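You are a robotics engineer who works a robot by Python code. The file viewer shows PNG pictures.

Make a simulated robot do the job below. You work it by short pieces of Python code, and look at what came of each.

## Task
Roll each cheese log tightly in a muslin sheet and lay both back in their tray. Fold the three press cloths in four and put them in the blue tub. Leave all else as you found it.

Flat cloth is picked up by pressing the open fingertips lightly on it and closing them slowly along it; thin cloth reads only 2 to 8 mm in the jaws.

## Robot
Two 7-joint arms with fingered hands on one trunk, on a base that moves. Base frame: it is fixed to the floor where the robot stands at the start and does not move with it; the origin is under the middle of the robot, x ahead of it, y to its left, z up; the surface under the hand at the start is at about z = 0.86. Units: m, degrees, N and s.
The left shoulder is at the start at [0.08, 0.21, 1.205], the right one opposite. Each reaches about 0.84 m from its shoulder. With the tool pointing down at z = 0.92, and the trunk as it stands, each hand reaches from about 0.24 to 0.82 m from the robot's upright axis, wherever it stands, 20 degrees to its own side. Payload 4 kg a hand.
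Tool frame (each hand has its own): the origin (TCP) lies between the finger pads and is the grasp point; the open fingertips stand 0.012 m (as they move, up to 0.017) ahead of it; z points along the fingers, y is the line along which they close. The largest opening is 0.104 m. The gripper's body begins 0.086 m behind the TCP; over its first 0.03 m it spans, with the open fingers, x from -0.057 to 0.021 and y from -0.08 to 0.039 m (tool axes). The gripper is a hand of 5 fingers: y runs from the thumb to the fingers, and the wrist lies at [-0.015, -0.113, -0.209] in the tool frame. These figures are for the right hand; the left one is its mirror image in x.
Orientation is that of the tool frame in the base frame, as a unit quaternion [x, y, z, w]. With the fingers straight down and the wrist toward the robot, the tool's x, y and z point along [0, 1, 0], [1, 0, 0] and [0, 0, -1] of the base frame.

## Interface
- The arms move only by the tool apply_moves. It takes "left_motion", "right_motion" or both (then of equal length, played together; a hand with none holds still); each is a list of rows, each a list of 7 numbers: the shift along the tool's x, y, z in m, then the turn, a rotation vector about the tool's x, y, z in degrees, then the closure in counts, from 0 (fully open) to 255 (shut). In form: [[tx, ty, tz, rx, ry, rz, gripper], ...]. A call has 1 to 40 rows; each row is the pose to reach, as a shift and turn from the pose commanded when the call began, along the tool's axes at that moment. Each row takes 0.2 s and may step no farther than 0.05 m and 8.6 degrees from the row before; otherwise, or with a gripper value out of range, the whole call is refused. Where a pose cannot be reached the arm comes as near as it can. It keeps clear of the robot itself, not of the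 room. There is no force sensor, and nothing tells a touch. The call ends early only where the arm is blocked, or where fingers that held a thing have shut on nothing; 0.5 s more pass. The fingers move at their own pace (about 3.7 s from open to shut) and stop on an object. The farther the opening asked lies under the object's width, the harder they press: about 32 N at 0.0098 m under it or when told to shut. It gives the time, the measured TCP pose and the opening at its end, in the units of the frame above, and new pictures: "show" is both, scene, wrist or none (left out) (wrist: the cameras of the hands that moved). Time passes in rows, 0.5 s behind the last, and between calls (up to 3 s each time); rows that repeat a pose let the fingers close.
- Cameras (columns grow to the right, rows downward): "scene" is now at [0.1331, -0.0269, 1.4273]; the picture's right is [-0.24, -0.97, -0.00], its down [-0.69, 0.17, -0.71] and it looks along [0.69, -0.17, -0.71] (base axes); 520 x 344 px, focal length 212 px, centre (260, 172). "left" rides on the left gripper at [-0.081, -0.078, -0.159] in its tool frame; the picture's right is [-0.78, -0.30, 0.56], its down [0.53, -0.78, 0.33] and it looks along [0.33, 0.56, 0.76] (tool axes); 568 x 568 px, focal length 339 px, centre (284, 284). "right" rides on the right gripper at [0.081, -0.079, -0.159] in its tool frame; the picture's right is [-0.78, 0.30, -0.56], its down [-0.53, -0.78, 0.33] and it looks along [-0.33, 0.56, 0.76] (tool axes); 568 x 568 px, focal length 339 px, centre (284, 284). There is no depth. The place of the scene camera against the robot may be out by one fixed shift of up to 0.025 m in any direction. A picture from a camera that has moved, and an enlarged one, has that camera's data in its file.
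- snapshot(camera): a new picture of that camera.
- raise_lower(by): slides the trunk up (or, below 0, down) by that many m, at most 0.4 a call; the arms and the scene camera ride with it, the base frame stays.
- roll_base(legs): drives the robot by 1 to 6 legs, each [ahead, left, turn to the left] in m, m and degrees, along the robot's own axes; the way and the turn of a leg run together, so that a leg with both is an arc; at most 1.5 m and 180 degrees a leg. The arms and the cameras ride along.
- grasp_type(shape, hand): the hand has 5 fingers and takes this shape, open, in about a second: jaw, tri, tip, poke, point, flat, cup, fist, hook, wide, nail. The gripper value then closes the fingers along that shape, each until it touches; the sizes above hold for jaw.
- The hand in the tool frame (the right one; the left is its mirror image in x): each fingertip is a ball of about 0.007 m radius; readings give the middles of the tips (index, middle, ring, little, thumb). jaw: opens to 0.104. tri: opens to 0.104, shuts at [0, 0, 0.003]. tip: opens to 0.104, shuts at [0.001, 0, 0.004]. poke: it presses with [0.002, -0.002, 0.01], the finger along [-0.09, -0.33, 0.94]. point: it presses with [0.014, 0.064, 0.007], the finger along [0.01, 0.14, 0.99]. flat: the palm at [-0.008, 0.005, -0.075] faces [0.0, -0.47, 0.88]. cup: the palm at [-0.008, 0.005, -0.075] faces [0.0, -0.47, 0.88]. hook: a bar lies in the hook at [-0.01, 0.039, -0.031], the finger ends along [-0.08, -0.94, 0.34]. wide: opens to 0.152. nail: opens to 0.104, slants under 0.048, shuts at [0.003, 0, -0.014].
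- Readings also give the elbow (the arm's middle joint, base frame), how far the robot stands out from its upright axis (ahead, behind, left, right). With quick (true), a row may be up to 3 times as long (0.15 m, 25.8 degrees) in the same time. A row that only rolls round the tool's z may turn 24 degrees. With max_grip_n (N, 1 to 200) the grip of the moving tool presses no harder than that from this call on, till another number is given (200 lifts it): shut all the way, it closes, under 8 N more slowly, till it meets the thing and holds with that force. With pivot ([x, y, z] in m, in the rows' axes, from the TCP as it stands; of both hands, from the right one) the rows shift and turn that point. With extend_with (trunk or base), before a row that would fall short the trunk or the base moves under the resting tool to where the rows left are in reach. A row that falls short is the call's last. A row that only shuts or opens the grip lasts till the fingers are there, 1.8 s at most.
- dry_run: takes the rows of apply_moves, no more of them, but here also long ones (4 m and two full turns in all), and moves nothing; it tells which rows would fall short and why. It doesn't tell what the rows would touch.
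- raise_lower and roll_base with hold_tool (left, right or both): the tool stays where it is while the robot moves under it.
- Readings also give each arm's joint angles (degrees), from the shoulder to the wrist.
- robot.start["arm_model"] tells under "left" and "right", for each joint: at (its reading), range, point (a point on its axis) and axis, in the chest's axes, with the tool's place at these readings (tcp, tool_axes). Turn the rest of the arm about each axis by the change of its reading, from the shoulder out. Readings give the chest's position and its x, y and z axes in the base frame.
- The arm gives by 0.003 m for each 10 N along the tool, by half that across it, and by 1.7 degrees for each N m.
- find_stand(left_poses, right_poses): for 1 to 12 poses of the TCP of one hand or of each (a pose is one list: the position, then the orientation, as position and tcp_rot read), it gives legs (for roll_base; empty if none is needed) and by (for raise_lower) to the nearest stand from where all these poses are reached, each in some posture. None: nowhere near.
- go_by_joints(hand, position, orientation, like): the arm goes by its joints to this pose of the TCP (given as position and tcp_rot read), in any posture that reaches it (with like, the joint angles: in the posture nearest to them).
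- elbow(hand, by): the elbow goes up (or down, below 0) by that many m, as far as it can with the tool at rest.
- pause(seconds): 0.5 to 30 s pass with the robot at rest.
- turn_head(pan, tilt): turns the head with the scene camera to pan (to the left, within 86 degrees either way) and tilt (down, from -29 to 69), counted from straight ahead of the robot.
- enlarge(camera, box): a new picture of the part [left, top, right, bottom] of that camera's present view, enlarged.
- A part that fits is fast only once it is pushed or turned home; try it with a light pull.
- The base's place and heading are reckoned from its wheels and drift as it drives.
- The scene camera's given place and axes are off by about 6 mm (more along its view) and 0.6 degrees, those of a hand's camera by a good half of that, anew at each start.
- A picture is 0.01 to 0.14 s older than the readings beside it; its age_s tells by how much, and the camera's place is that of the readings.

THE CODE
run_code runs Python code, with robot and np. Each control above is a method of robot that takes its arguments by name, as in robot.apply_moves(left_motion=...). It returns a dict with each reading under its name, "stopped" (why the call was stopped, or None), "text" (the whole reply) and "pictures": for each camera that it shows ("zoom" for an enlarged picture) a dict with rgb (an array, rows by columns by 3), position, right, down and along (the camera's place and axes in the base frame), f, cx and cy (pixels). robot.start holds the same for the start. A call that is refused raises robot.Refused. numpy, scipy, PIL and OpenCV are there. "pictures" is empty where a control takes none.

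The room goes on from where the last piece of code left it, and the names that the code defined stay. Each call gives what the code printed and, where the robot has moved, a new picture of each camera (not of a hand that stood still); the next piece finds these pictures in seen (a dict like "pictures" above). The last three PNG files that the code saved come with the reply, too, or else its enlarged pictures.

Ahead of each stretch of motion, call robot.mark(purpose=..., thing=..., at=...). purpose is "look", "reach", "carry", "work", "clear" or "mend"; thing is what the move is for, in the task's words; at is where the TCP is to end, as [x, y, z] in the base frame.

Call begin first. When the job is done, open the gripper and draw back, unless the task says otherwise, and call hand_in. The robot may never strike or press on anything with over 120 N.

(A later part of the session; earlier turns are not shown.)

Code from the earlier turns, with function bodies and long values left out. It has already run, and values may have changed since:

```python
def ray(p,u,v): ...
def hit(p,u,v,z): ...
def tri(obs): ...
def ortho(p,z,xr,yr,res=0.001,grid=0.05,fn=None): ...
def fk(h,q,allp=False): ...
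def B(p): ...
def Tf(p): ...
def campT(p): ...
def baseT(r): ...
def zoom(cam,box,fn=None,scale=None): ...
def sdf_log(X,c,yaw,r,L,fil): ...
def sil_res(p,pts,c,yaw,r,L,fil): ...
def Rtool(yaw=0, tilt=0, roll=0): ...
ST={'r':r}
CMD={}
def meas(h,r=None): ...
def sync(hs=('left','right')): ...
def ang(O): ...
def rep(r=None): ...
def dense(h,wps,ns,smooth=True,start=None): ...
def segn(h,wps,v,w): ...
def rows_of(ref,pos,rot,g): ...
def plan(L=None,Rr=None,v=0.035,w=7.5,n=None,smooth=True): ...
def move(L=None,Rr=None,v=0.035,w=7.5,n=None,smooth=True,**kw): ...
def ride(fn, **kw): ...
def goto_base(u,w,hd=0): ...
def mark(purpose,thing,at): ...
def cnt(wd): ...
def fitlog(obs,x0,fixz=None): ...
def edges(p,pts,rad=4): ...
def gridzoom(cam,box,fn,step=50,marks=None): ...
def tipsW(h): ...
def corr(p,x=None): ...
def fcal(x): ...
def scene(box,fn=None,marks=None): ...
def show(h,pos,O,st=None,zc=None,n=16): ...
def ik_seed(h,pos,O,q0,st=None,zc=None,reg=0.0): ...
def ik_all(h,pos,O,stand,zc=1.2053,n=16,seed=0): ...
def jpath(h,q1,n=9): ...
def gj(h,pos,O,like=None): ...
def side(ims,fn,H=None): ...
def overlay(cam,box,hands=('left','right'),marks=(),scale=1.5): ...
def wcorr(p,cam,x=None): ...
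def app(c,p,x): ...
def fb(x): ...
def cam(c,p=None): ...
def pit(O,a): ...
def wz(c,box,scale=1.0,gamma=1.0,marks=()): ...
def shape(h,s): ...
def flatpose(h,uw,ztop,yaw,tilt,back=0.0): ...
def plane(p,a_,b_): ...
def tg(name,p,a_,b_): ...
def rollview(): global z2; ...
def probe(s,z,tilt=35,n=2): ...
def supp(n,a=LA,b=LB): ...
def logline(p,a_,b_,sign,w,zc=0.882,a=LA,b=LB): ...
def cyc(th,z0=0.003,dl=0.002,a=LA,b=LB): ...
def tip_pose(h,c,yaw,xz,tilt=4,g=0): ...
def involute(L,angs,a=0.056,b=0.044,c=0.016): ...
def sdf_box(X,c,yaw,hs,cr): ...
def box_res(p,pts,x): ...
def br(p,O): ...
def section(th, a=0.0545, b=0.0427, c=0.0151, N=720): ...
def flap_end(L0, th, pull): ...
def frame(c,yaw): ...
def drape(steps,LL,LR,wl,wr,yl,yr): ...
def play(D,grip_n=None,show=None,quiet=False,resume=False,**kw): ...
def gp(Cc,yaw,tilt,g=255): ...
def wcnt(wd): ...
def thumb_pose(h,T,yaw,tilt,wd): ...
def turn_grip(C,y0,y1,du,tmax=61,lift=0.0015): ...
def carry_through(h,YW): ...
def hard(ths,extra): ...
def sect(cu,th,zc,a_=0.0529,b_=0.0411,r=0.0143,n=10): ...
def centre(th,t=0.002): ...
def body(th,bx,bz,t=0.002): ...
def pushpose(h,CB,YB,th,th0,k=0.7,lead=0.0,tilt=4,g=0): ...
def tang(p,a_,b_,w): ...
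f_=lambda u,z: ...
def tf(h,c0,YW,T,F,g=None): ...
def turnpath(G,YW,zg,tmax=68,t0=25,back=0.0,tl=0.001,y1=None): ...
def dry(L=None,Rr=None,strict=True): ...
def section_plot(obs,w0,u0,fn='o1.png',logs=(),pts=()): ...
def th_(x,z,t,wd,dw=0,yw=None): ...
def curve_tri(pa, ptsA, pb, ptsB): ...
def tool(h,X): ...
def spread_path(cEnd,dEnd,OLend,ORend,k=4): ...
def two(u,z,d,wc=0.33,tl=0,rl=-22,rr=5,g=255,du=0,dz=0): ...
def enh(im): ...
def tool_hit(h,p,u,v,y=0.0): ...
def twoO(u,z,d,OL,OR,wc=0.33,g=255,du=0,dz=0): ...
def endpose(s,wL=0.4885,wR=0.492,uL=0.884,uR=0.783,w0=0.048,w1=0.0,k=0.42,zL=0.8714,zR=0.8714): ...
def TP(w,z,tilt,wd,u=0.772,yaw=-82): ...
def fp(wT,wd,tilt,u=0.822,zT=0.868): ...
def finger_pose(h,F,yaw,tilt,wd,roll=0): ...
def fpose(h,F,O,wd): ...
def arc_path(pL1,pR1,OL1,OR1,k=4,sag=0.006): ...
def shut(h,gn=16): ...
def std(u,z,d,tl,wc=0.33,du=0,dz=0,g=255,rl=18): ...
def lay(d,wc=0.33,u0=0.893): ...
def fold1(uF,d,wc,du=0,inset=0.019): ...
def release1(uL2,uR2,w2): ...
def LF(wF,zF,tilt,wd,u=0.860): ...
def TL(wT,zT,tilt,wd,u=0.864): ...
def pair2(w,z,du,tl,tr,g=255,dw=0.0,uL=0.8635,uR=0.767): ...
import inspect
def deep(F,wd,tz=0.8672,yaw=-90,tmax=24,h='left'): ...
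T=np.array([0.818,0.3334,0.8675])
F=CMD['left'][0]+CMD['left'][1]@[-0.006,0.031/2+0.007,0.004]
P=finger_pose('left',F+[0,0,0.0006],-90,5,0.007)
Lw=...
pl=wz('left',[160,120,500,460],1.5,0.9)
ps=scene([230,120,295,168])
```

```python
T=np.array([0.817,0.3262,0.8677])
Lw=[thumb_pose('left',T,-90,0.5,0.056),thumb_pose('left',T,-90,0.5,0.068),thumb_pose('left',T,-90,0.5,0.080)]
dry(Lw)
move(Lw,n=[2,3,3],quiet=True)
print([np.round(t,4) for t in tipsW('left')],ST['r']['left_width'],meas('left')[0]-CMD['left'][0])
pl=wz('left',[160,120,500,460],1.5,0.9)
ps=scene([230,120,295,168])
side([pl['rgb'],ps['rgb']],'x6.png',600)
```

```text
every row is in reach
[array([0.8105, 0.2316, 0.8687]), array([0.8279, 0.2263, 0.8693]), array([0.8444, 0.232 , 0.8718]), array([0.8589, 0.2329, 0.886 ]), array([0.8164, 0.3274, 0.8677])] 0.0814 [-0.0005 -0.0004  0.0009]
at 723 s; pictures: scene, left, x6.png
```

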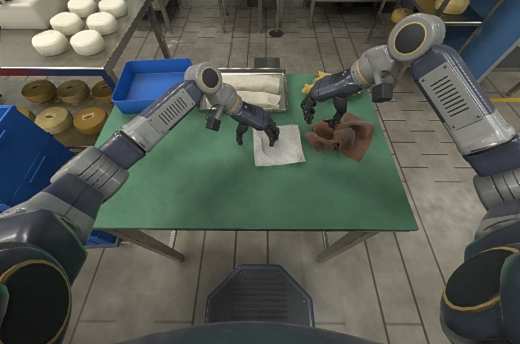

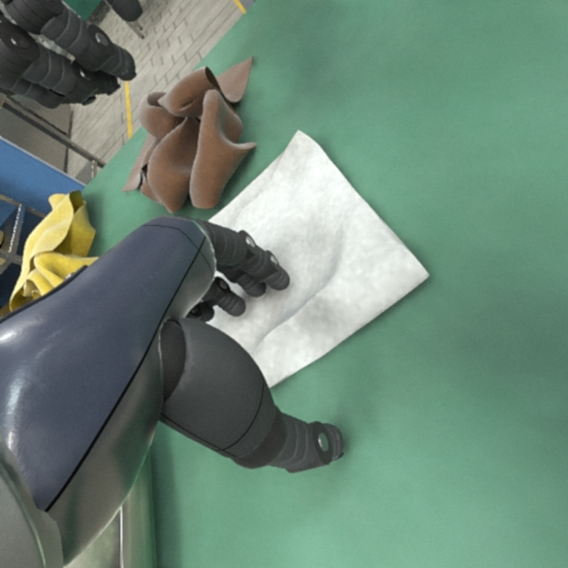

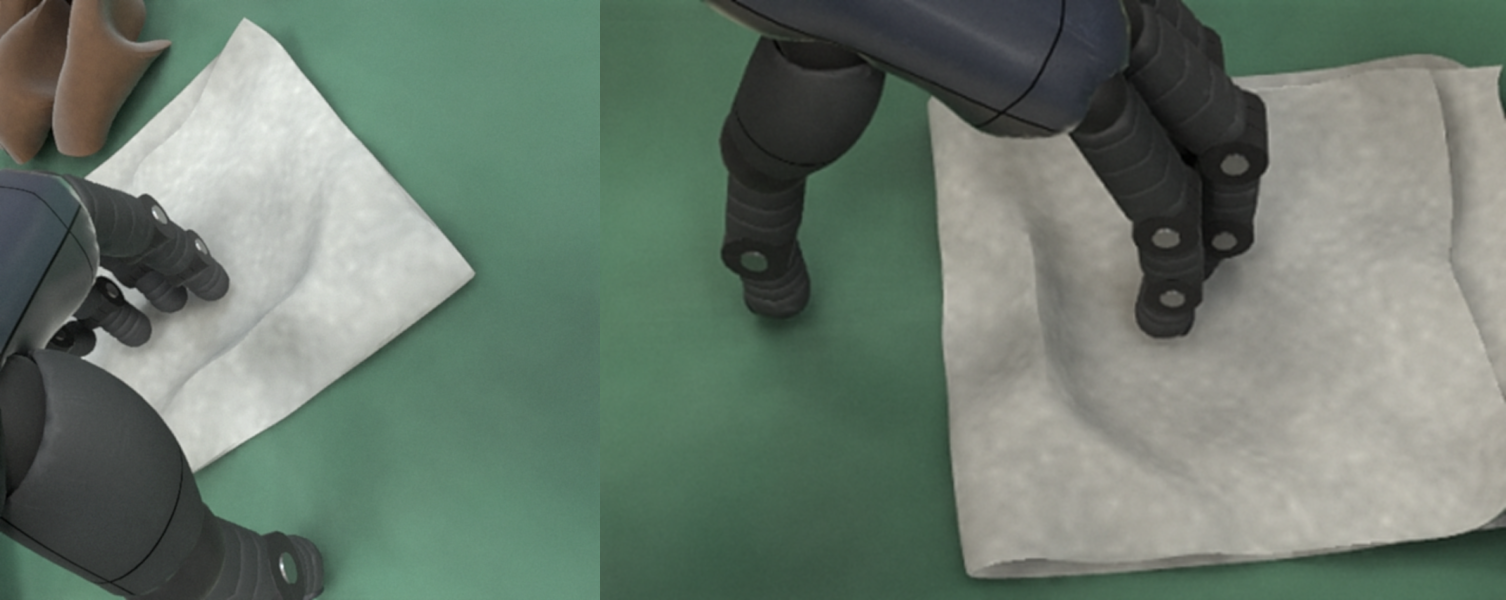

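```python
ps=scene([240,112,320,172])
pr=wz('right',[130,130,390,390],1.5,0.9)
side([ps['rgb'],pr['rgb']],'x7.png',750)
print(ps['rgb'].shape)
```

```text
(688, 1040, 3)
at 723 s; pictures: x7.png
```

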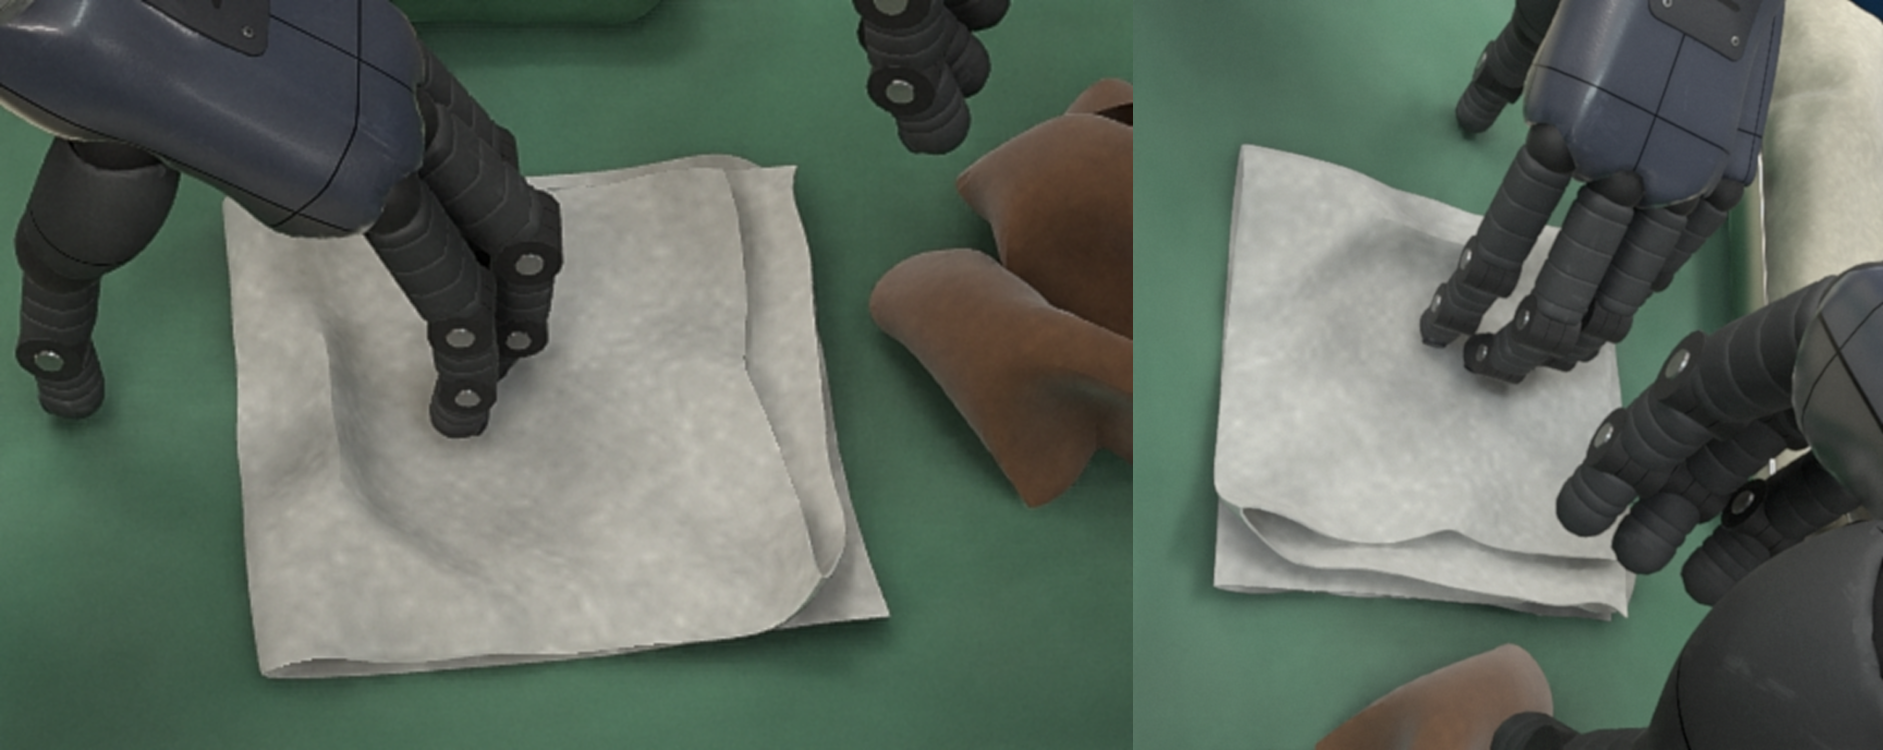

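View /workdir/runs/start0/x7.png

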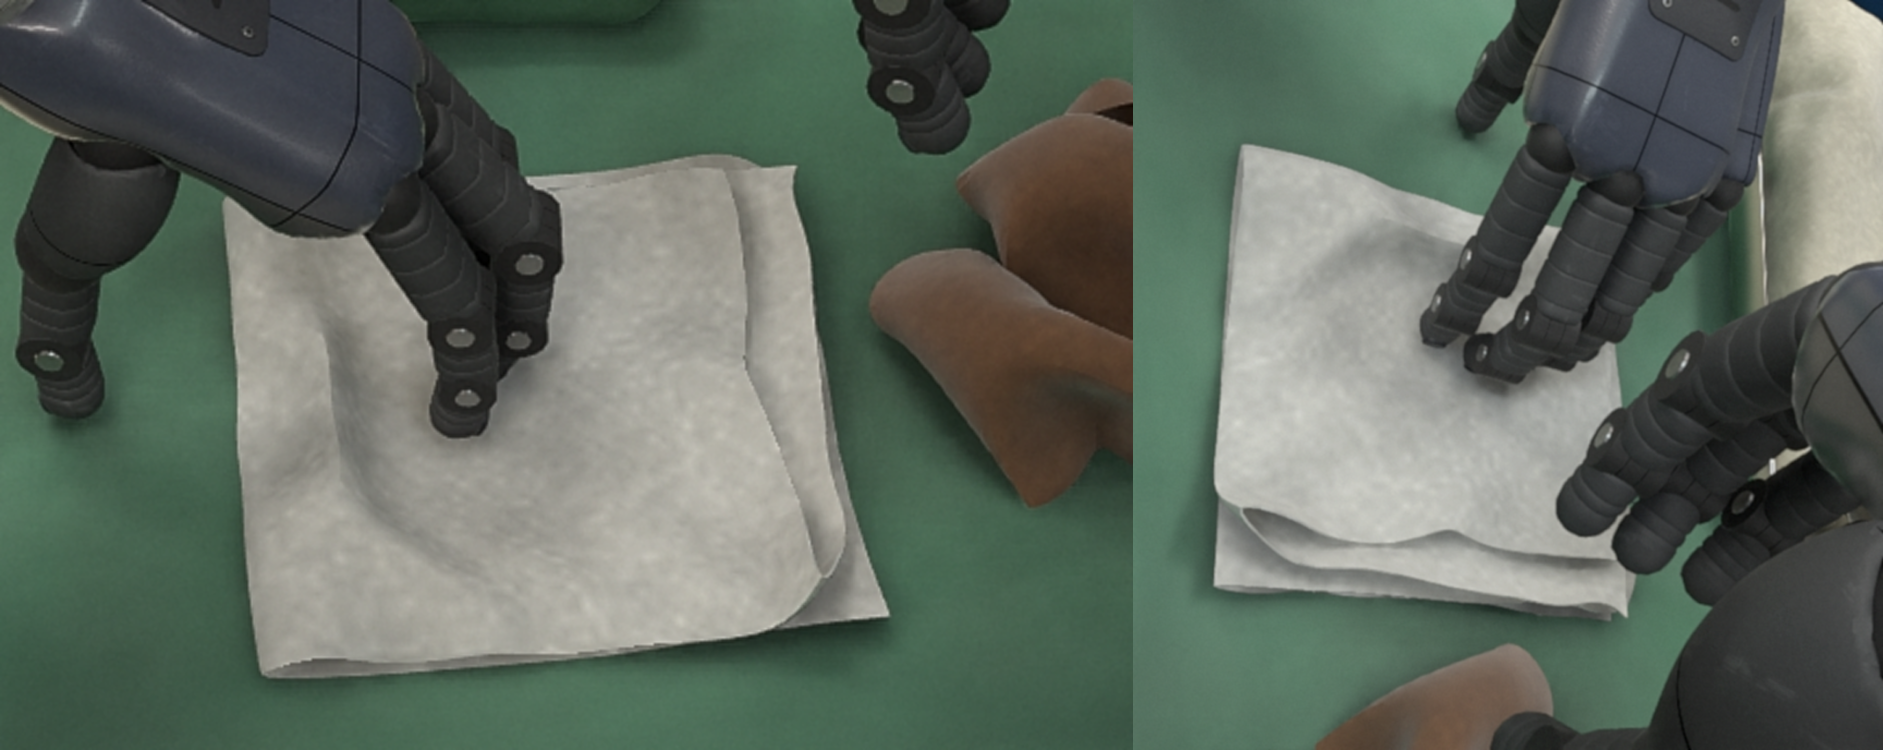

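```python
k=688/750
for nm,(x,y) in dict(closed=(263,675),nosemid=(238,430),nosefar=(224,203),nearright=(888,615),farright=(795,168),near2=(400,668)).items():
    print(nm,np.round(hit(ps,x*k,y*k,0.864),4))
k=pr['rgb'].shape[0]/750
print(tri([(ps,263*688/750,675*688/750),(pr,(1243-1133)*k,146*k)]))
show('right',np.array([0.755,0.268,0.872]),Rtool(10,2))
show('right',np.array([0.745,0.275,0.945]),Rtool(10,25))
show('left',np.array([0.815,0.26,0.89]),Rtool(-90,40))
```

```text
closed [0.7364 0.2775 0.864 ]
nosemid [0.8073 0.2854 0.864 ]
nosefar [0.8806 0.2912 0.864 ]
nearright [0.7554 0.1297 0.864 ]
farright [0.8949 0.1413 0.864 ]
near2 [0.7388 0.2454 0.864 ]
(array([0.739 , 0.2778, 0.8606]), [array([-0.9, -1.7]), array([-1.5,  0.5])])
right [0.755 0.268 0.872] 16
    [ 24.  54. -92. 104.  18. -82.  69.] [ 0.6  -0.06  1.03]
    [ 22.  37. -77. 104.   7. -86.  53.] [ 0.54 -0.03  0.97]
    [ 16.  28. -64. 104.  -0. -86.  43.] [0.51 0.   0.94]
    [  0.  20. -41. 104.  -8. -86.  32.] [0.47 0.04 0.92]
right [0.745 0.275 0.945] 16
    [ 28.  41. -95. 118. -16. -86.  67.] [ 0.55 -0.05  0.98]
    [ 25.  18. -79. 118. -26. -78.  46.] [ 0.46 -0.    0.92]
    [ 15.  11. -64. 118. -29. -74.  39.] [0.42 0.02 0.91]
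    [  67.  -19. -101.  118.  -36.  -59.   14.] [0.33 0.13 0.92]
left [0.815 0.26  0.89 ] 16
    [ 11.  36. -20.  57.  89. -85. -88.] [0.53 0.51 0.95]
    [ 22.  41. -45.  57. 105. -77. -89.] [0.54 0.56 0.97]
    [ 28.  46. -61.  57. 117. -71. -91.] [0.55 0.59 0.99]
    [  32.   58.  -87.   57.  144.  -61. -100.] [0.58 0.63 1.04]
at 723 s; pictures: none, as the robot has not moved
```

```python
mark('reach','white press cloth: closed corner, to raise the fold',[0.761,0.268,0.872])
pL,OL=CMD['left']
Lw=[(pL+[0,0.002,0.025],Rtool(-90,4),wcnt(0.075)),(np.array([0.815,0.335,0.915]),Rtool(-88,22),wcnt(0.055)),(np.array([0.812,0.355,0.897]),Rtool(-86,36),wcnt(0.04))]
Rw=[(np.array([0.79,0.125,0.985]),Rtool(58,-2),wcnt(0.034)),(np.array([0.765,0.215,0.95]),Rtool(22,0),wcnt(0.03)),(np.array([0.761,0.267,0.893]),Rtool(7,1),wcnt(0.029))]
dry(Lw,Rw)
move(Lw,Rw,n=[3,5,5])
pr=wz('right',[170,220,400,450],1.5,1.0)
ps=scene([235,120,305,175])
side([pr['rgb'],ps['rgb']],'x8.png',700)
```

```text
every row is in reach
t=727.1 stopped: None base [0.3012 0.2609 1.    ] chest z 1.206
  left [0.8117 0.3559 0.8971] ytr [-85.6  36.   -0. ] err mm [-0.3  0.9  0.1] w 0.0382 elbow [0.51 0.6  0.97] q [ 39  41 -51  64 103 -82 -85]
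  right [0.7613 0.2666 0.8926] ytr [7.1 1.  0. ] err mm [ 0.3 -0.4 -0.4] w 0.0287 elbow [ 0.59 -0.05  1.02] q [ 21  51 -83 104  18 -89  66]
at 727 s; pictures: scene, right, left, x8.png
```

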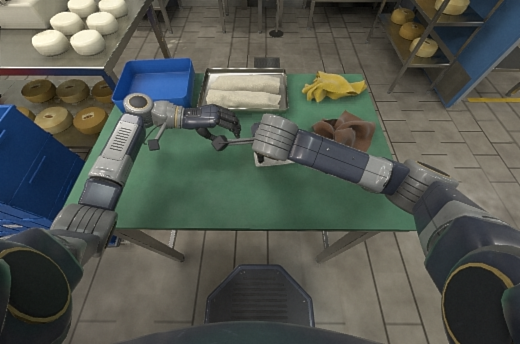

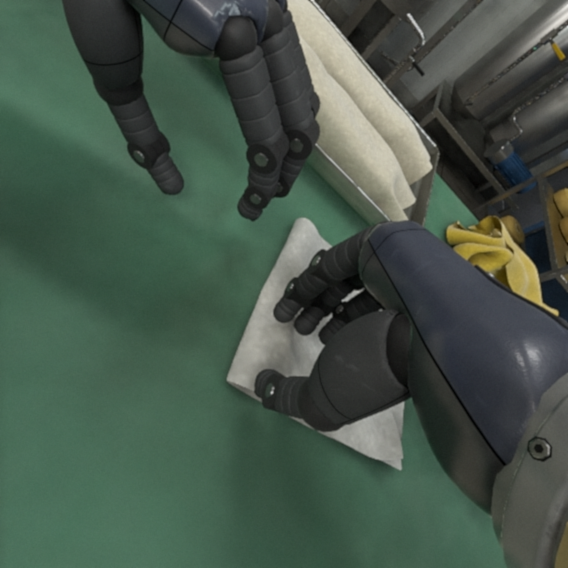

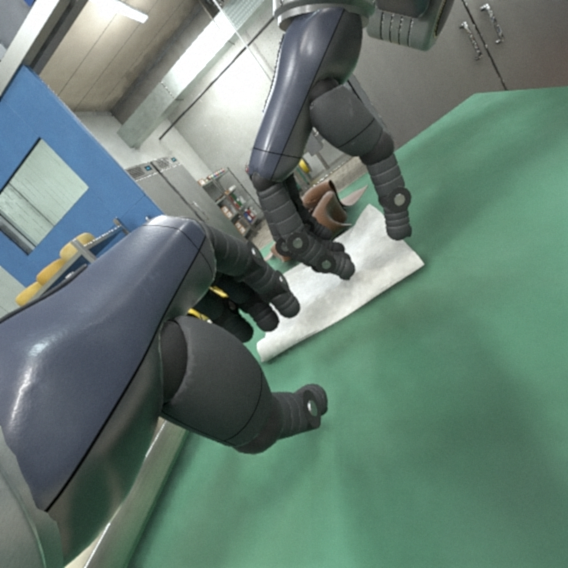

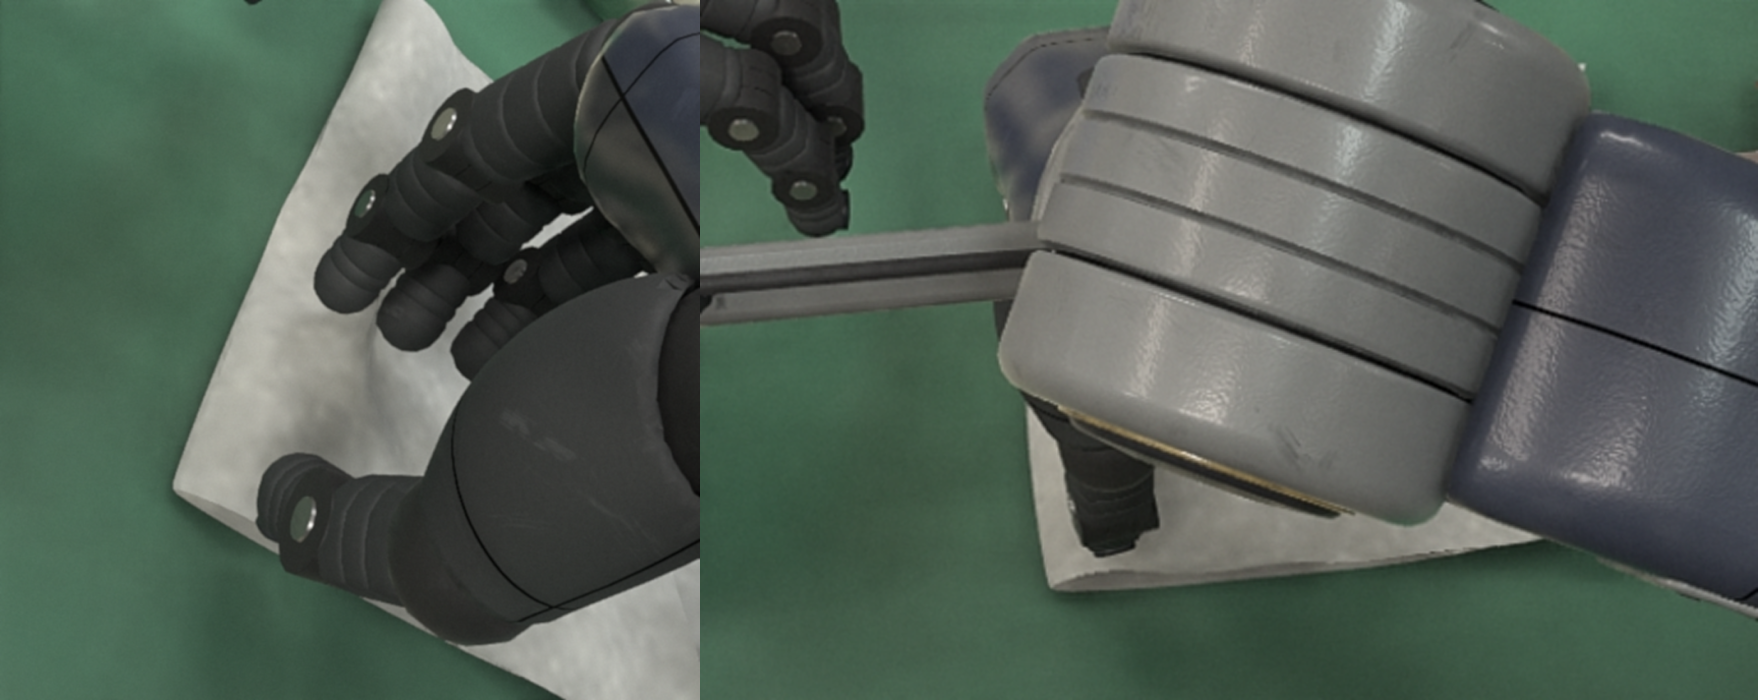

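```python
k=pr['rgb'].shape[0]/700; pL_=cam('left')
X,e=tri([(pr,174*k,489*k),(pL_,424,264)]); print(X,e)
print(hit(pr,174*k,489*k,0.863),hit(pr,560*k,698*k,0.863),hit(pr,275*k,215*k,0.865),hit(pL_,424,264,0.863),hit(pL_,262,360,0.864))
print([np.round(t,4) for t in tipsW('right')])
```

```text
[0.7365 0.2768 0.862 ] [array([-2.2,  2.2]), array([-0.7,  0.1])]
[0.7366 0.277  0.863 ] [0.7493 0.1727 0.863 ] [0.7997 0.2884 0.865 ] [0.7359 0.2791 0.863 ] [0.8795 0.2912 0.864 ]
[array([0.7822, 0.2752, 0.8892]), array([0.7845, 0.2587, 0.8893]), array([0.7861, 0.2405, 0.8933]), array([0.7909, 0.2283, 0.9048]), array([0.7381, 0.2642, 0.8888])]
at 727 s; pictures: none, as the robot has not moved
```

```python
O=Rtool(7,1.5)
p0=np.array([0.7605,0.2675,0.8715])
move(Rr=[(p0,O,wcnt(0.029))],n=[3],grip_n=8,quiet=True)
print([np.round(t,4) for t in tipsW('right')],meas('right')[0]-CMD['right'][0])
move(Rr=[(p0+[0.002,0,0],O,wcnt(0.016)),(p0+[0.004,0.0005,0.0003],O,255)],n=[3,4],quiet=True)
shut('right',14)
pr=wz('right',[170,220,400,450],1.5,1.0)
pl=wz('left',[230,150,460,380],1.5,1.2)
side([pr['rgb'],pl['rgb']],'x9.png',700)
```

```text
[array([0.7819, 0.2755, 0.8708]), array([0.7843, 0.259 , 0.8709]), array([0.7858, 0.2408, 0.8749]), array([0.7905, 0.2286, 0.8865]), array([0.7396, 0.2645, 0.8701])] [ 0.0005 -0.0006  0.0024]
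width 0.0066 [[0.0056, 0.0084, 0.0029], [-0.011, 0.0111, 0.0025], [-0.0278, 0.0057, -0.0002], [-0.0427, 0.0071, -0.0122], [-0.0002, -0.0049, 0.0003]]
at 732 s; pictures: scene, right, x9.png
```

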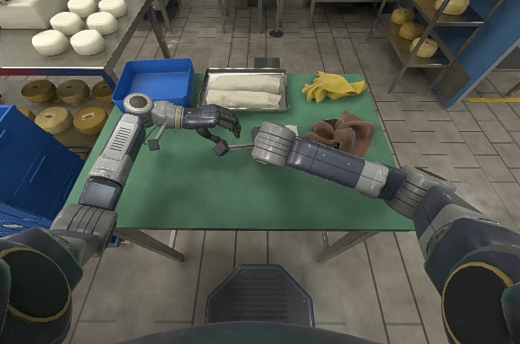

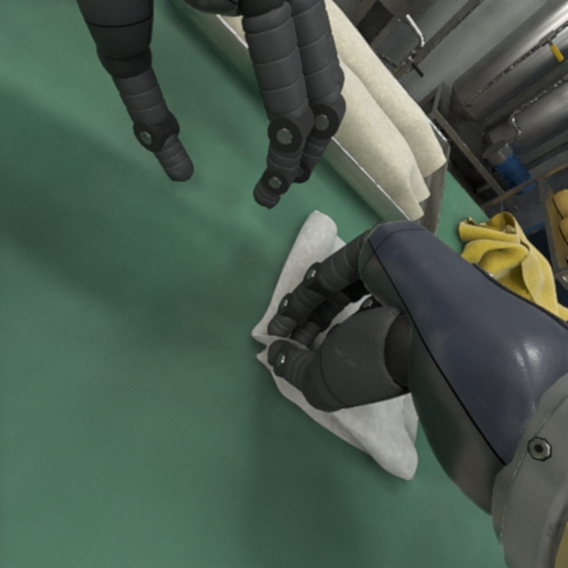

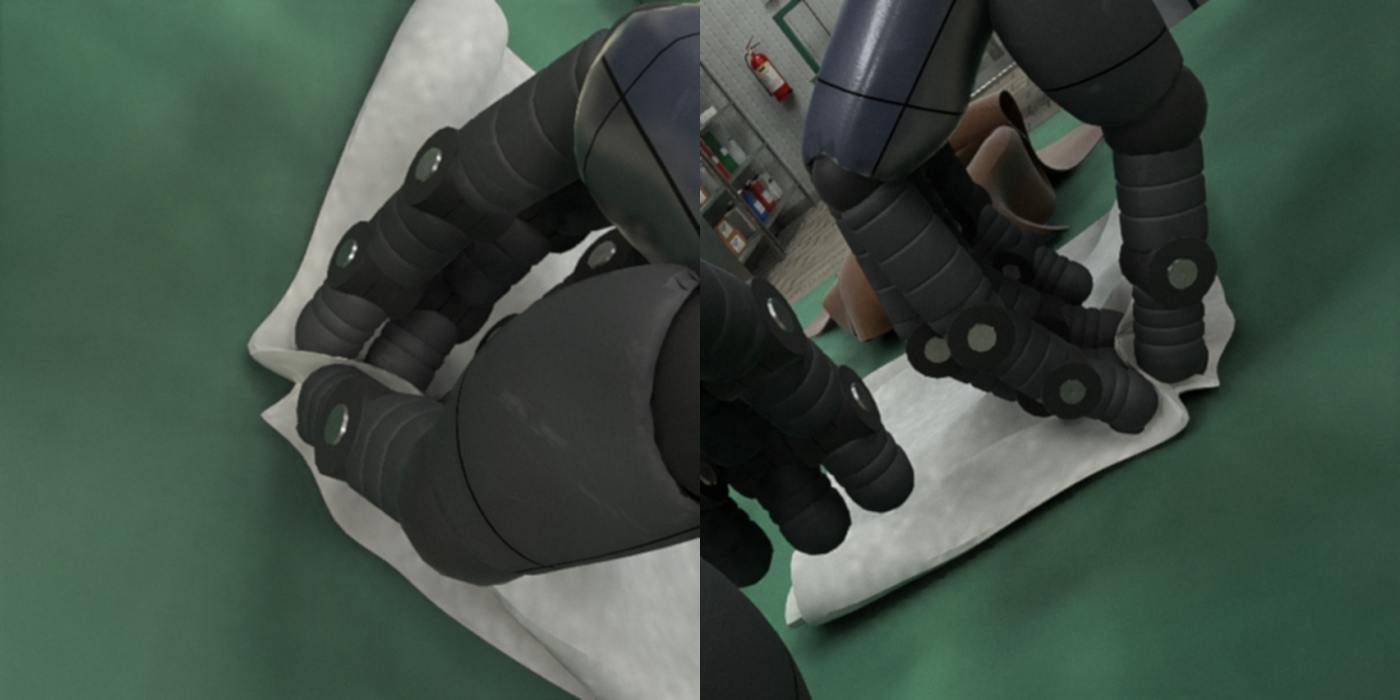

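```python
mark('work','white press cloth: raise the closed corner',[0.752,0.275,0.94])
Rw=[(np.array([0.761,0.27,0.90]),Rtool(7,9),255),(np.array([0.752,0.275,0.94]),Rtool(7,20),255)]
dry(None,Rw)
move(Rr=Rw,n=[3,4])
pr=wz('right',[150,200,450,520],1.5,1.0)
pl=wz('left',[200,120,470,400],1.5,1.2)
side([pr['rgb'],pl['rgb']],'y1.png',800)
```

```text
every row is in reach
t=733.9 stopped: None base [0.3012 0.2609 1.    ] chest z 1.205
  left [0.8117 0.3559 0.8972] ytr [-85.6  36.   -0. ] err mm [-0.3  0.9  0.2] w 0.0382 elbow [0.51 0.6  0.97] q [ 39  41 -51  64 103 -82 -85]
  right [0.7518 0.2741 0.9402] ytr [ 7.1 19.8 -0. ] err mm [-0.2 -0.9  0.2] w 0.0048 elbow [ 0.59 -0.05  1.01] q [ 22  49 -92 115  -5 -92  74]
at 734 s; pictures: scene, right, y1.png
```

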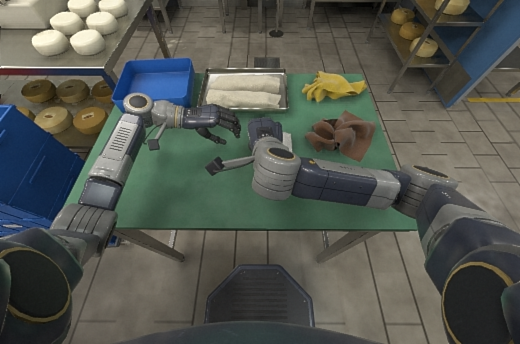

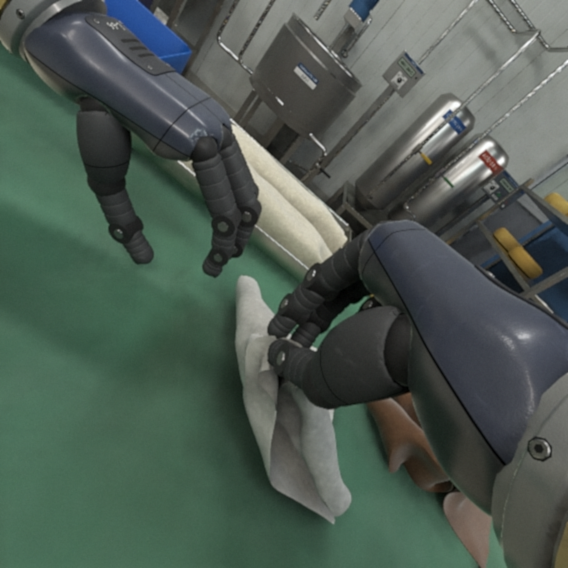

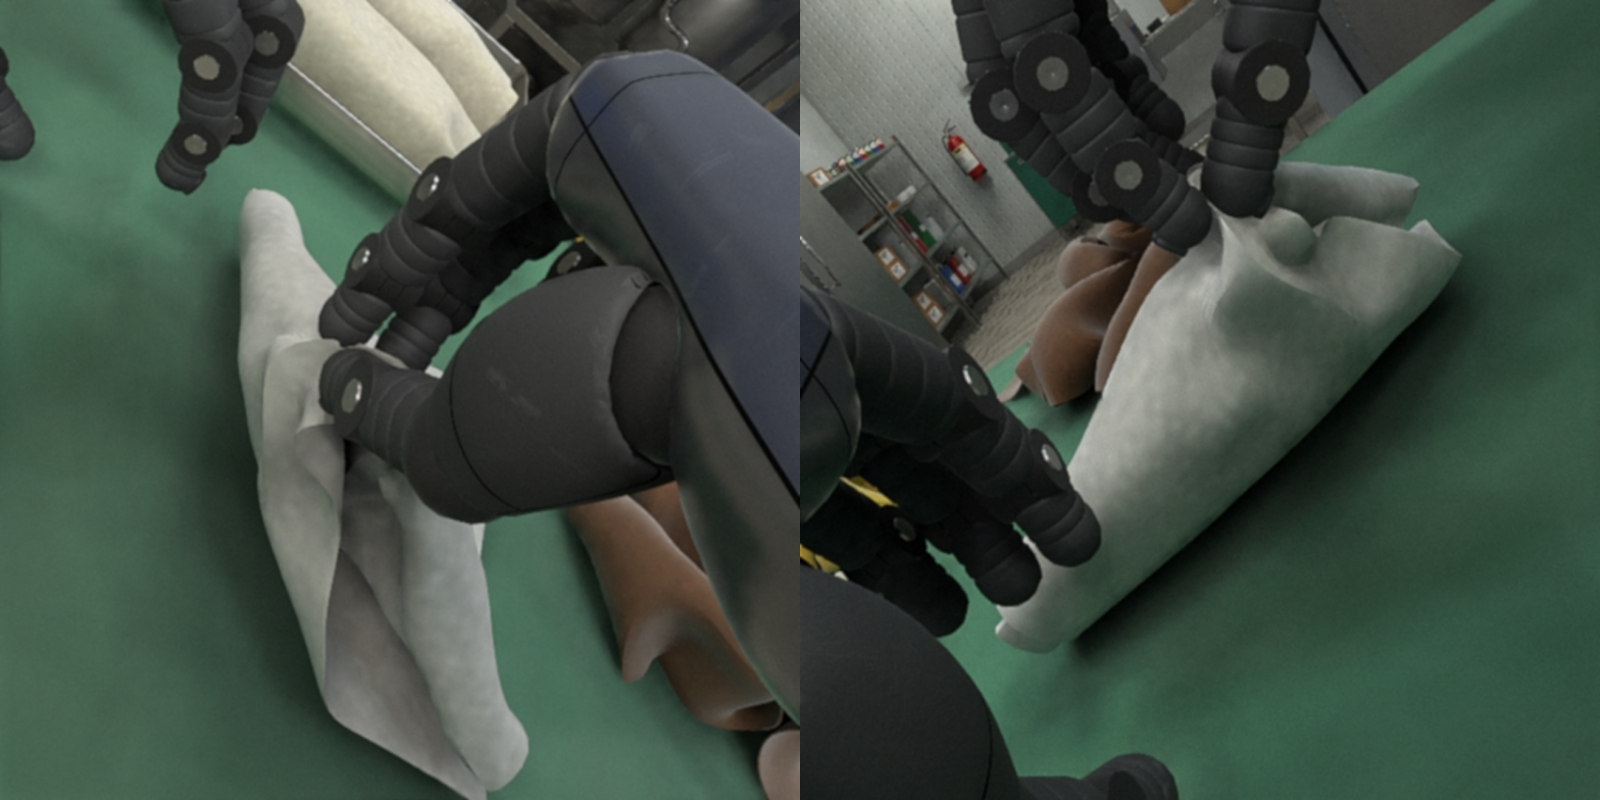

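```python
r=ST['r']
print({k:v for k,v in r.items() if k not in('pictures','text')}.keys())
print([l for l in r['text'].split('\n') if 'stand' in l or 'ahead' in l])
ps=scene([0,150,330,344],'y2.png')
am=robot.start['arm_model']['right']; print(am)
```

```text
dict_keys(['stopped', 'time_s', 'left_position', 'left_tcp_rot', 'left_width', 'left_shape', 'left_fingertips', 'left_joint angles', 'left_elbow', 'right_position', 'right_tcp_rot', 'right_width', 'right_shape', 'right_fingertips', 'right_joint angles', 'right_elbow', "right joints allow a turn about the tool's z of", 'trunk travel left (down, up)', 'robot x, y, heading', 'stands out', 'chest position', 'chest axes', 'head pan, tilt'])
['stands out: [0.57, 0.27, 0.41, 0.38]']
{'at': [66.13, 52.79, -46.59, 107.73, 47.92, -98.28, 8.1], 'range': [[-107.0, 107.0], [-66.0, 124.0], [-147.0, 147.0], [2.0, 147.0], [-164.0, 164.0], [-115.0, 115.0], [-172.0, 172.0]], 'point': [[0.0773, -0.2082, 0.0706], [0.0774, -0.2083, 0.0006], [0.1066, -0.2739, -0.0537], [0.1579, -0.4253, -0.1913], [0.2132, -0.3974, -0.1153], [0.3546, -0.3687, 0.0289], [0.397, -0.3686, -0.0269]], 'axis': [[0.0021, -0.0014, -1.0], [-0.9144, -0.4047, -0.0014], [0.3236, -0.7291, -0.603], [-0.4519, -0.679, 0.5785], [0.6932, 0.1409, 0.7068], [0.1139, -0.9898, 0.0856], [0.6044, 0.0006, -0.7967]], 'slides': [False, False, False, False, False, False, False], 'tcp': [0.4688, -0.3536, -0.18], 'tool_axes': [[-0.0017, 1.0, -0.0004], [1.0, 0.0017, 0.0033], [0.0033, -0.0004, -1.0]]}
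at 734 s; pictures: y2.png
```

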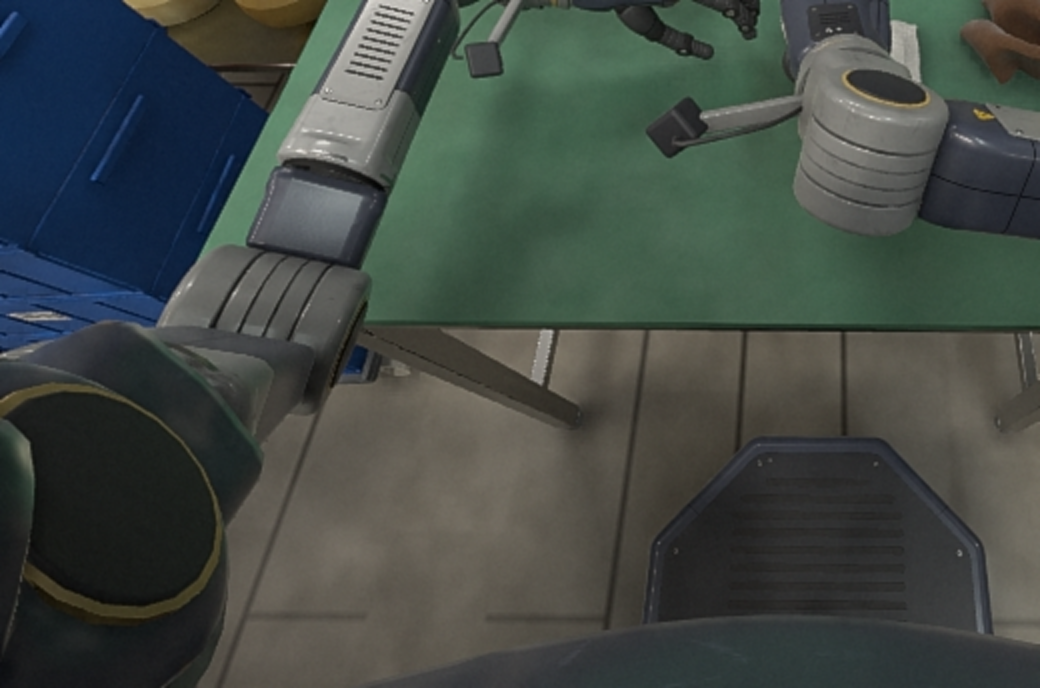

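```python
print('leg L foot',hit(ps,575,428,0.0),hit(ps,580,410,0.0),'leg R',hit(ps,1000,430,0))
for z in (0.2,0.25,0.3,0.35):
    print(z,[np.round(hit(ps,x,y,z)[:2],3) for x,y in [(752,437),(885,438),(652,543),(985,547),(644,620),(993,632)]])
P=np.array(am['point']); print(np.linalg.norm(P[3]-P[1]),np.linalg.norm(P[5]-P[3]))
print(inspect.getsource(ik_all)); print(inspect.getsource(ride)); print(r['trunk travel left (down, up)'])
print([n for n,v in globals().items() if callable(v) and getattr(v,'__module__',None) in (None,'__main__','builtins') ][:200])
```

```text
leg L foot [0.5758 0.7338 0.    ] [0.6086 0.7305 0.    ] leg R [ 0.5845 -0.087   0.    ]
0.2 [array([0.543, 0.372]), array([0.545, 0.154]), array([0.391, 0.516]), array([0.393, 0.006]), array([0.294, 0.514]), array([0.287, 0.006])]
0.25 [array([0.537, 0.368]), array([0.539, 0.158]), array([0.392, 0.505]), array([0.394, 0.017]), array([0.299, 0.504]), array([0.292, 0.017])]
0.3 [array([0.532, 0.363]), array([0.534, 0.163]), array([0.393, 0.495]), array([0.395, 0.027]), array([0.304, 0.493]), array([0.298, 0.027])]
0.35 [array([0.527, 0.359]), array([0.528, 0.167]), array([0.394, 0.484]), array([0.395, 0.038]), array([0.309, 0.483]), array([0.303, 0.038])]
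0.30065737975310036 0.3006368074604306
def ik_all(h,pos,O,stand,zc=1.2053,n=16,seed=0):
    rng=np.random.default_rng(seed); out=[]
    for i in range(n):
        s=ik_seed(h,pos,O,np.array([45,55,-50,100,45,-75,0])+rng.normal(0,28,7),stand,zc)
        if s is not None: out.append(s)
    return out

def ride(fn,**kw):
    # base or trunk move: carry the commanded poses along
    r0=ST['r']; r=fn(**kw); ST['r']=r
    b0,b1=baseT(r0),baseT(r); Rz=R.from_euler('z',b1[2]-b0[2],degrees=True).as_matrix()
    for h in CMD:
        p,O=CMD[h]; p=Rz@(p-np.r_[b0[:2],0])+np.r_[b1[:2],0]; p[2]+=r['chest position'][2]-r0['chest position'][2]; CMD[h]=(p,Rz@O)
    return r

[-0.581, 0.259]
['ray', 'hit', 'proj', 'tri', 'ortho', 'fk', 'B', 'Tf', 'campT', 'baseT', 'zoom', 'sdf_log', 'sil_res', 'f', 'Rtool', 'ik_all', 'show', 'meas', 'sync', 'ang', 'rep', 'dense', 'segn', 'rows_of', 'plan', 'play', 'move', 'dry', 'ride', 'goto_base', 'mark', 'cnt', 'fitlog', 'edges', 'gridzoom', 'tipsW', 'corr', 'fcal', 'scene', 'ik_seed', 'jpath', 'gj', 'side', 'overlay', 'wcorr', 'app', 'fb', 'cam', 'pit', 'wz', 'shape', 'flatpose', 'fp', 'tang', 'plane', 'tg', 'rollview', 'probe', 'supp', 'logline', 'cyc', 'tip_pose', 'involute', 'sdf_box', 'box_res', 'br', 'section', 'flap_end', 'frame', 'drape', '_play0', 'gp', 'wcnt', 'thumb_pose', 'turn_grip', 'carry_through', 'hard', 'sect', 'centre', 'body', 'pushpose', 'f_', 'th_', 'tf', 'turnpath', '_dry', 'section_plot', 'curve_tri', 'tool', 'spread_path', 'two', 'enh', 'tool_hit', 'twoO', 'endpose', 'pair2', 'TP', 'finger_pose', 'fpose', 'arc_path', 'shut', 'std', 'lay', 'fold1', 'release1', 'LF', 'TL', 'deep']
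at 734 s; pictures: none, as the robot has not moved
```

```python
pr=wz('right',[205,255,305,375],1.5,1.0)
pl=wz('left',[240,260,360,380],1.5,1.1)
ps=scene([235,105,305,160])
side([pr['rgb'],pl['rgb'],ps['rgb']],'y3.png',600)
print(pr['rgb'].shape,pl['rgb'].shape)
```

```text
(852, 852, 3) (852, 852, 3)
at 734 s; pictures: none, as the robot has not moved
```

View /workdir/runs/start0/y3.png

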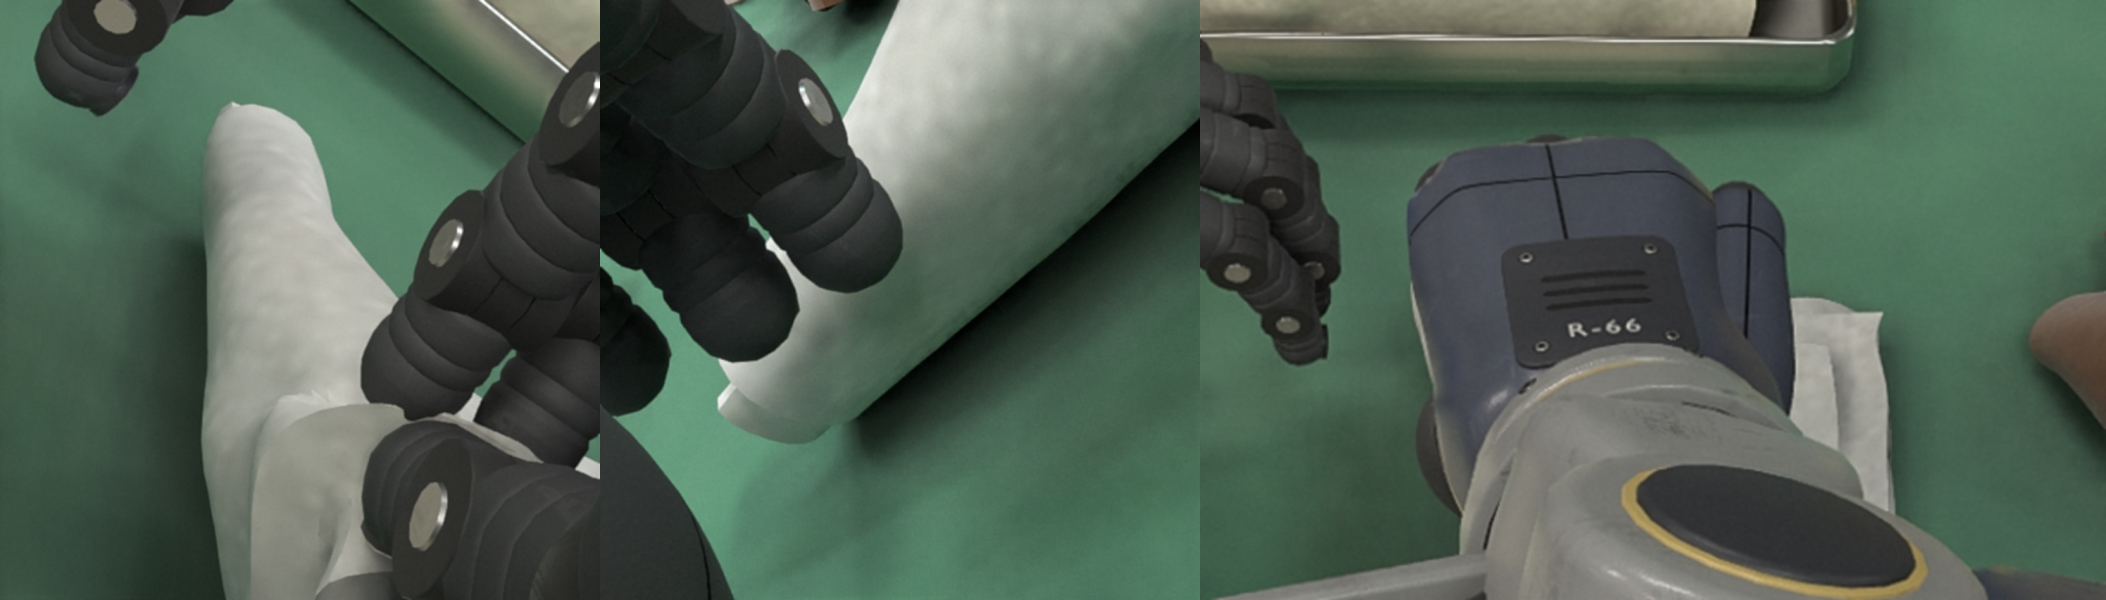

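```python
k=852/600
print(tri([(pr,233*k,103*k),(pl,120*k,400*k)]))
# outline of the open end
curve_tri(pl,[(120*k,370*k),(165*k,240*k)],pr,np.array([(205,150),(220,112),(240,103),(280,110),(310,135),(325,180),(333,220)])*k)
# silhouettes as planes: left-cam top silhouette and bottom silhouette, right-cam left silhouette
for (x,y) in [(250,105),(297,0),(260,418),(400,290),(595,125),(200,443)]:
    o,d=ray(pl,x*k,y*k); print((x,y),[np.round(o+d*(w-o[1])/d[1],3) for w in (0.30,0.285,0.27)])
for (x,y) in [(203,170),(208,300),(203,450),(333,220),(393,300)]:
    o,d=ray(pr,x*k,y*k); print((x,y),[np.round(o+d*(z-o[2])/d[2],3) for z in (0.87,0.885,0.90)])
```

```text
(array([0.8561, 0.304 , 0.8848]), [array([ 1.2, -1.6]), array([2.5, 0.6])])
(170.39999999999998, 525.4) [0.8543 0.3015 0.888 ] err 0.4 [359. 149.]
(234.29999999999998, 340.79999999999995) [0.8409 0.2892 0.8971] err 0.1 [452. 227.]
(250, 105) [array([0.811, 0.3  , 0.912]), array([0.818, 0.285, 0.906]), array([0.824, 0.27 , 0.901])]
(297, 0) [array([0.797, 0.3  , 0.92 ]), array([0.802, 0.285, 0.916]), array([0.808, 0.27 , 0.911])]
(260, 418) [array([0.843, 0.3  , 0.869]), array([0.852, 0.285, 0.861]), array([0.861, 0.27 , 0.852])]
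(400, 290) [array([0.812, 0.3  , 0.876]), array([0.818, 0.285, 0.869]), array([0.825, 0.27 , 0.861])]
(595, 125) [array([0.775, 0.3  , 0.884]), array([0.779, 0.285, 0.876]), array([0.783, 0.27 , 0.869])]
(200, 443) [array([0.854, 0.3  , 0.87 ]), array([0.863, 0.285, 0.862]), array([0.873, 0.27 , 0.854])]
(203, 170) [array([0.854, 0.3  , 0.87 ]), array([0.835, 0.303, 0.885]), array([0.816, 0.306, 0.9  ])]
(208, 300) [array([0.827, 0.288, 0.87 ]), array([0.81 , 0.292, 0.885]), array([0.793, 0.297, 0.9  ])]
(203, 450) [array([0.798, 0.278, 0.87 ]), array([0.783, 0.283, 0.885]), array([0.769, 0.288, 0.9  ])]
(333, 220) [array([0.866, 0.273, 0.87 ]), array([0.846, 0.278, 0.885]), array([0.826, 0.284, 0.9  ])]
(393, 300) [array([0.858, 0.256, 0.87 ]), array([0.839, 0.262, 0.885]), array([0.819, 0.269, 0.9  ])]
at 734 s; pictures: none, as the robot has not moved
```

```python
mark('reach','white press cloth: far end of the fold',[0.833,0.284,0.881])
Lw=[(np.array([0.826,0.33,0.916]),Rtool(-84,28),wcnt(0.04)),(np.array([0.833,0.297,0.911]),Rtool(-82,23),wcnt(0.04)),(np.array([0.832,0.285,0.882]),Rtool(-82,20),wcnt(0.036))]
dry(Lw)
move(Lw,n=[3,3,4])
pr=wz('right',[190,235,330,375],1.5,1.0)
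pl=wz('left',[220,270,380,430],1.5,1.1)
side([pr['rgb'],pl['rgb']],'y4.png',700)
```

```text
every row is in reach
t=736.5 stopped: None base [0.3012 0.2609 1.    ] chest z 1.205
  left [0.8316 0.2856 0.8822] ytr [-81.7  20.    0. ] err mm [-0.4  0.6  0.2] w 0.0350 elbow [0.55 0.59 0.99] q [ 29  46 -58  69  89 -68 -66]
  right [0.7516 0.2741 0.9401] ytr [ 7.1 19.8 -0. ] err mm [-0.4 -0.9  0.1] w 0.0048 elbow [ 0.59 -0.05  1.01] q [ 22  50 -92 115  -5 -92  74]
at 737 s; pictures: scene, left, y4.png
```

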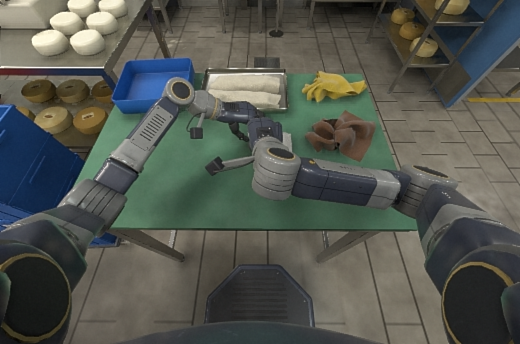

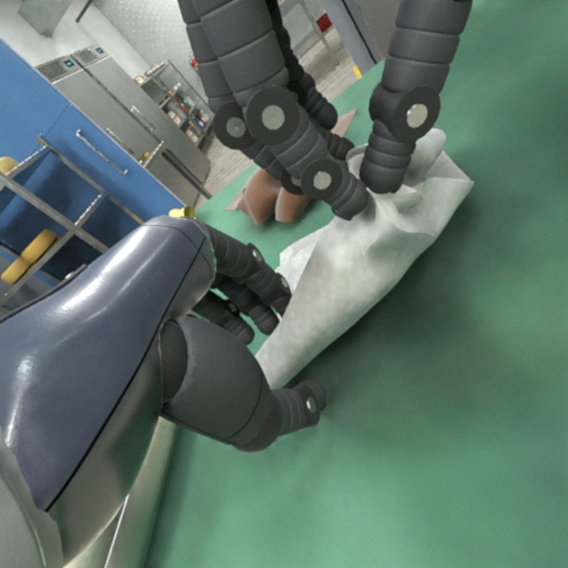

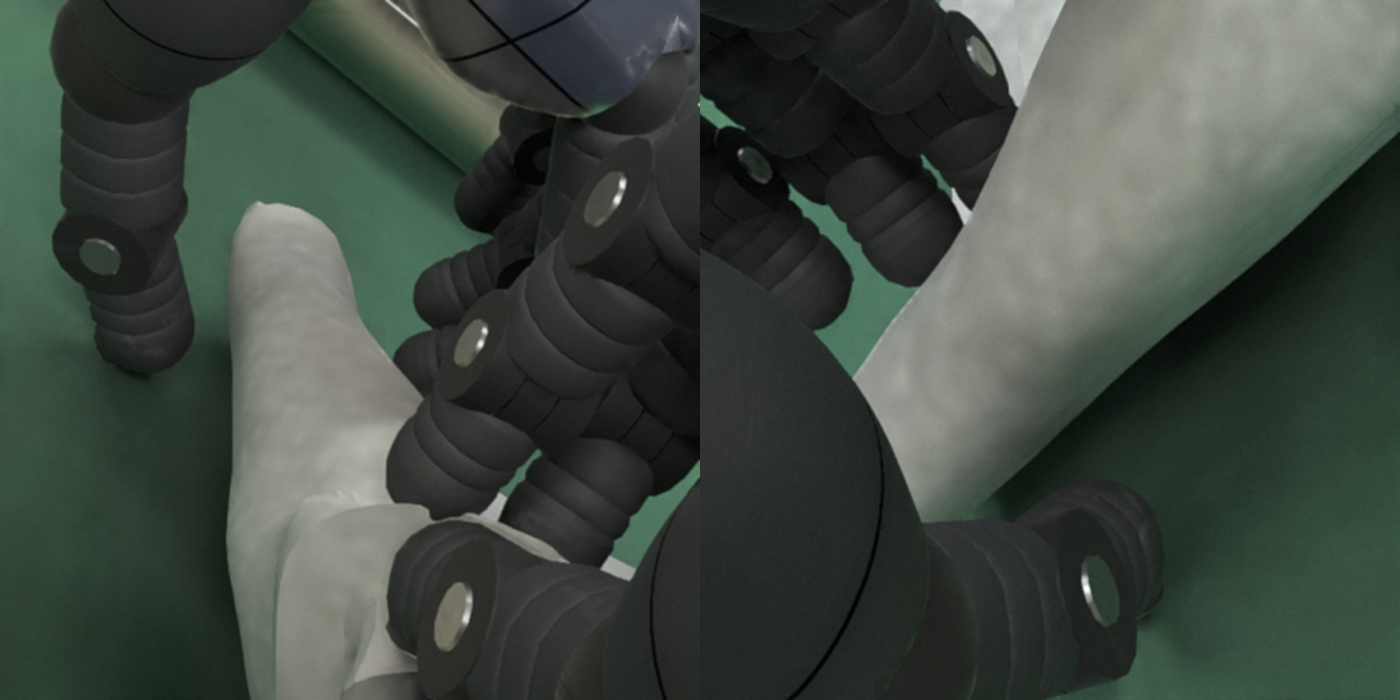

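```python
move([(np.array([0.829,0.286,0.882]),Rtool(-82,22),wcnt(0.018)),(np.array([0.829,0.287,0.882]),Rtool(-82,23),255)],n=[3,3],grip_n=16,quiet=True)
shut('left',16)
pr=wz('right',[190,235,400,525],1.5,1.0)
pl=wz('left',[220,120,500,430],1.5,1.1)
side([pr['rgb'],pl['rgb']],'y5.png',800)
```

```text
width 0.0 [[-0.005, 0.0058, 0.0042], [0.012, 0.0022, 0.0052], [0.0278, 0.0, 0.0013], [0.0424, 0.0026, -0.0122], [-0.0001, -0.0107, 0.0035]]
at 739 s; pictures: scene, left, y5.png
```

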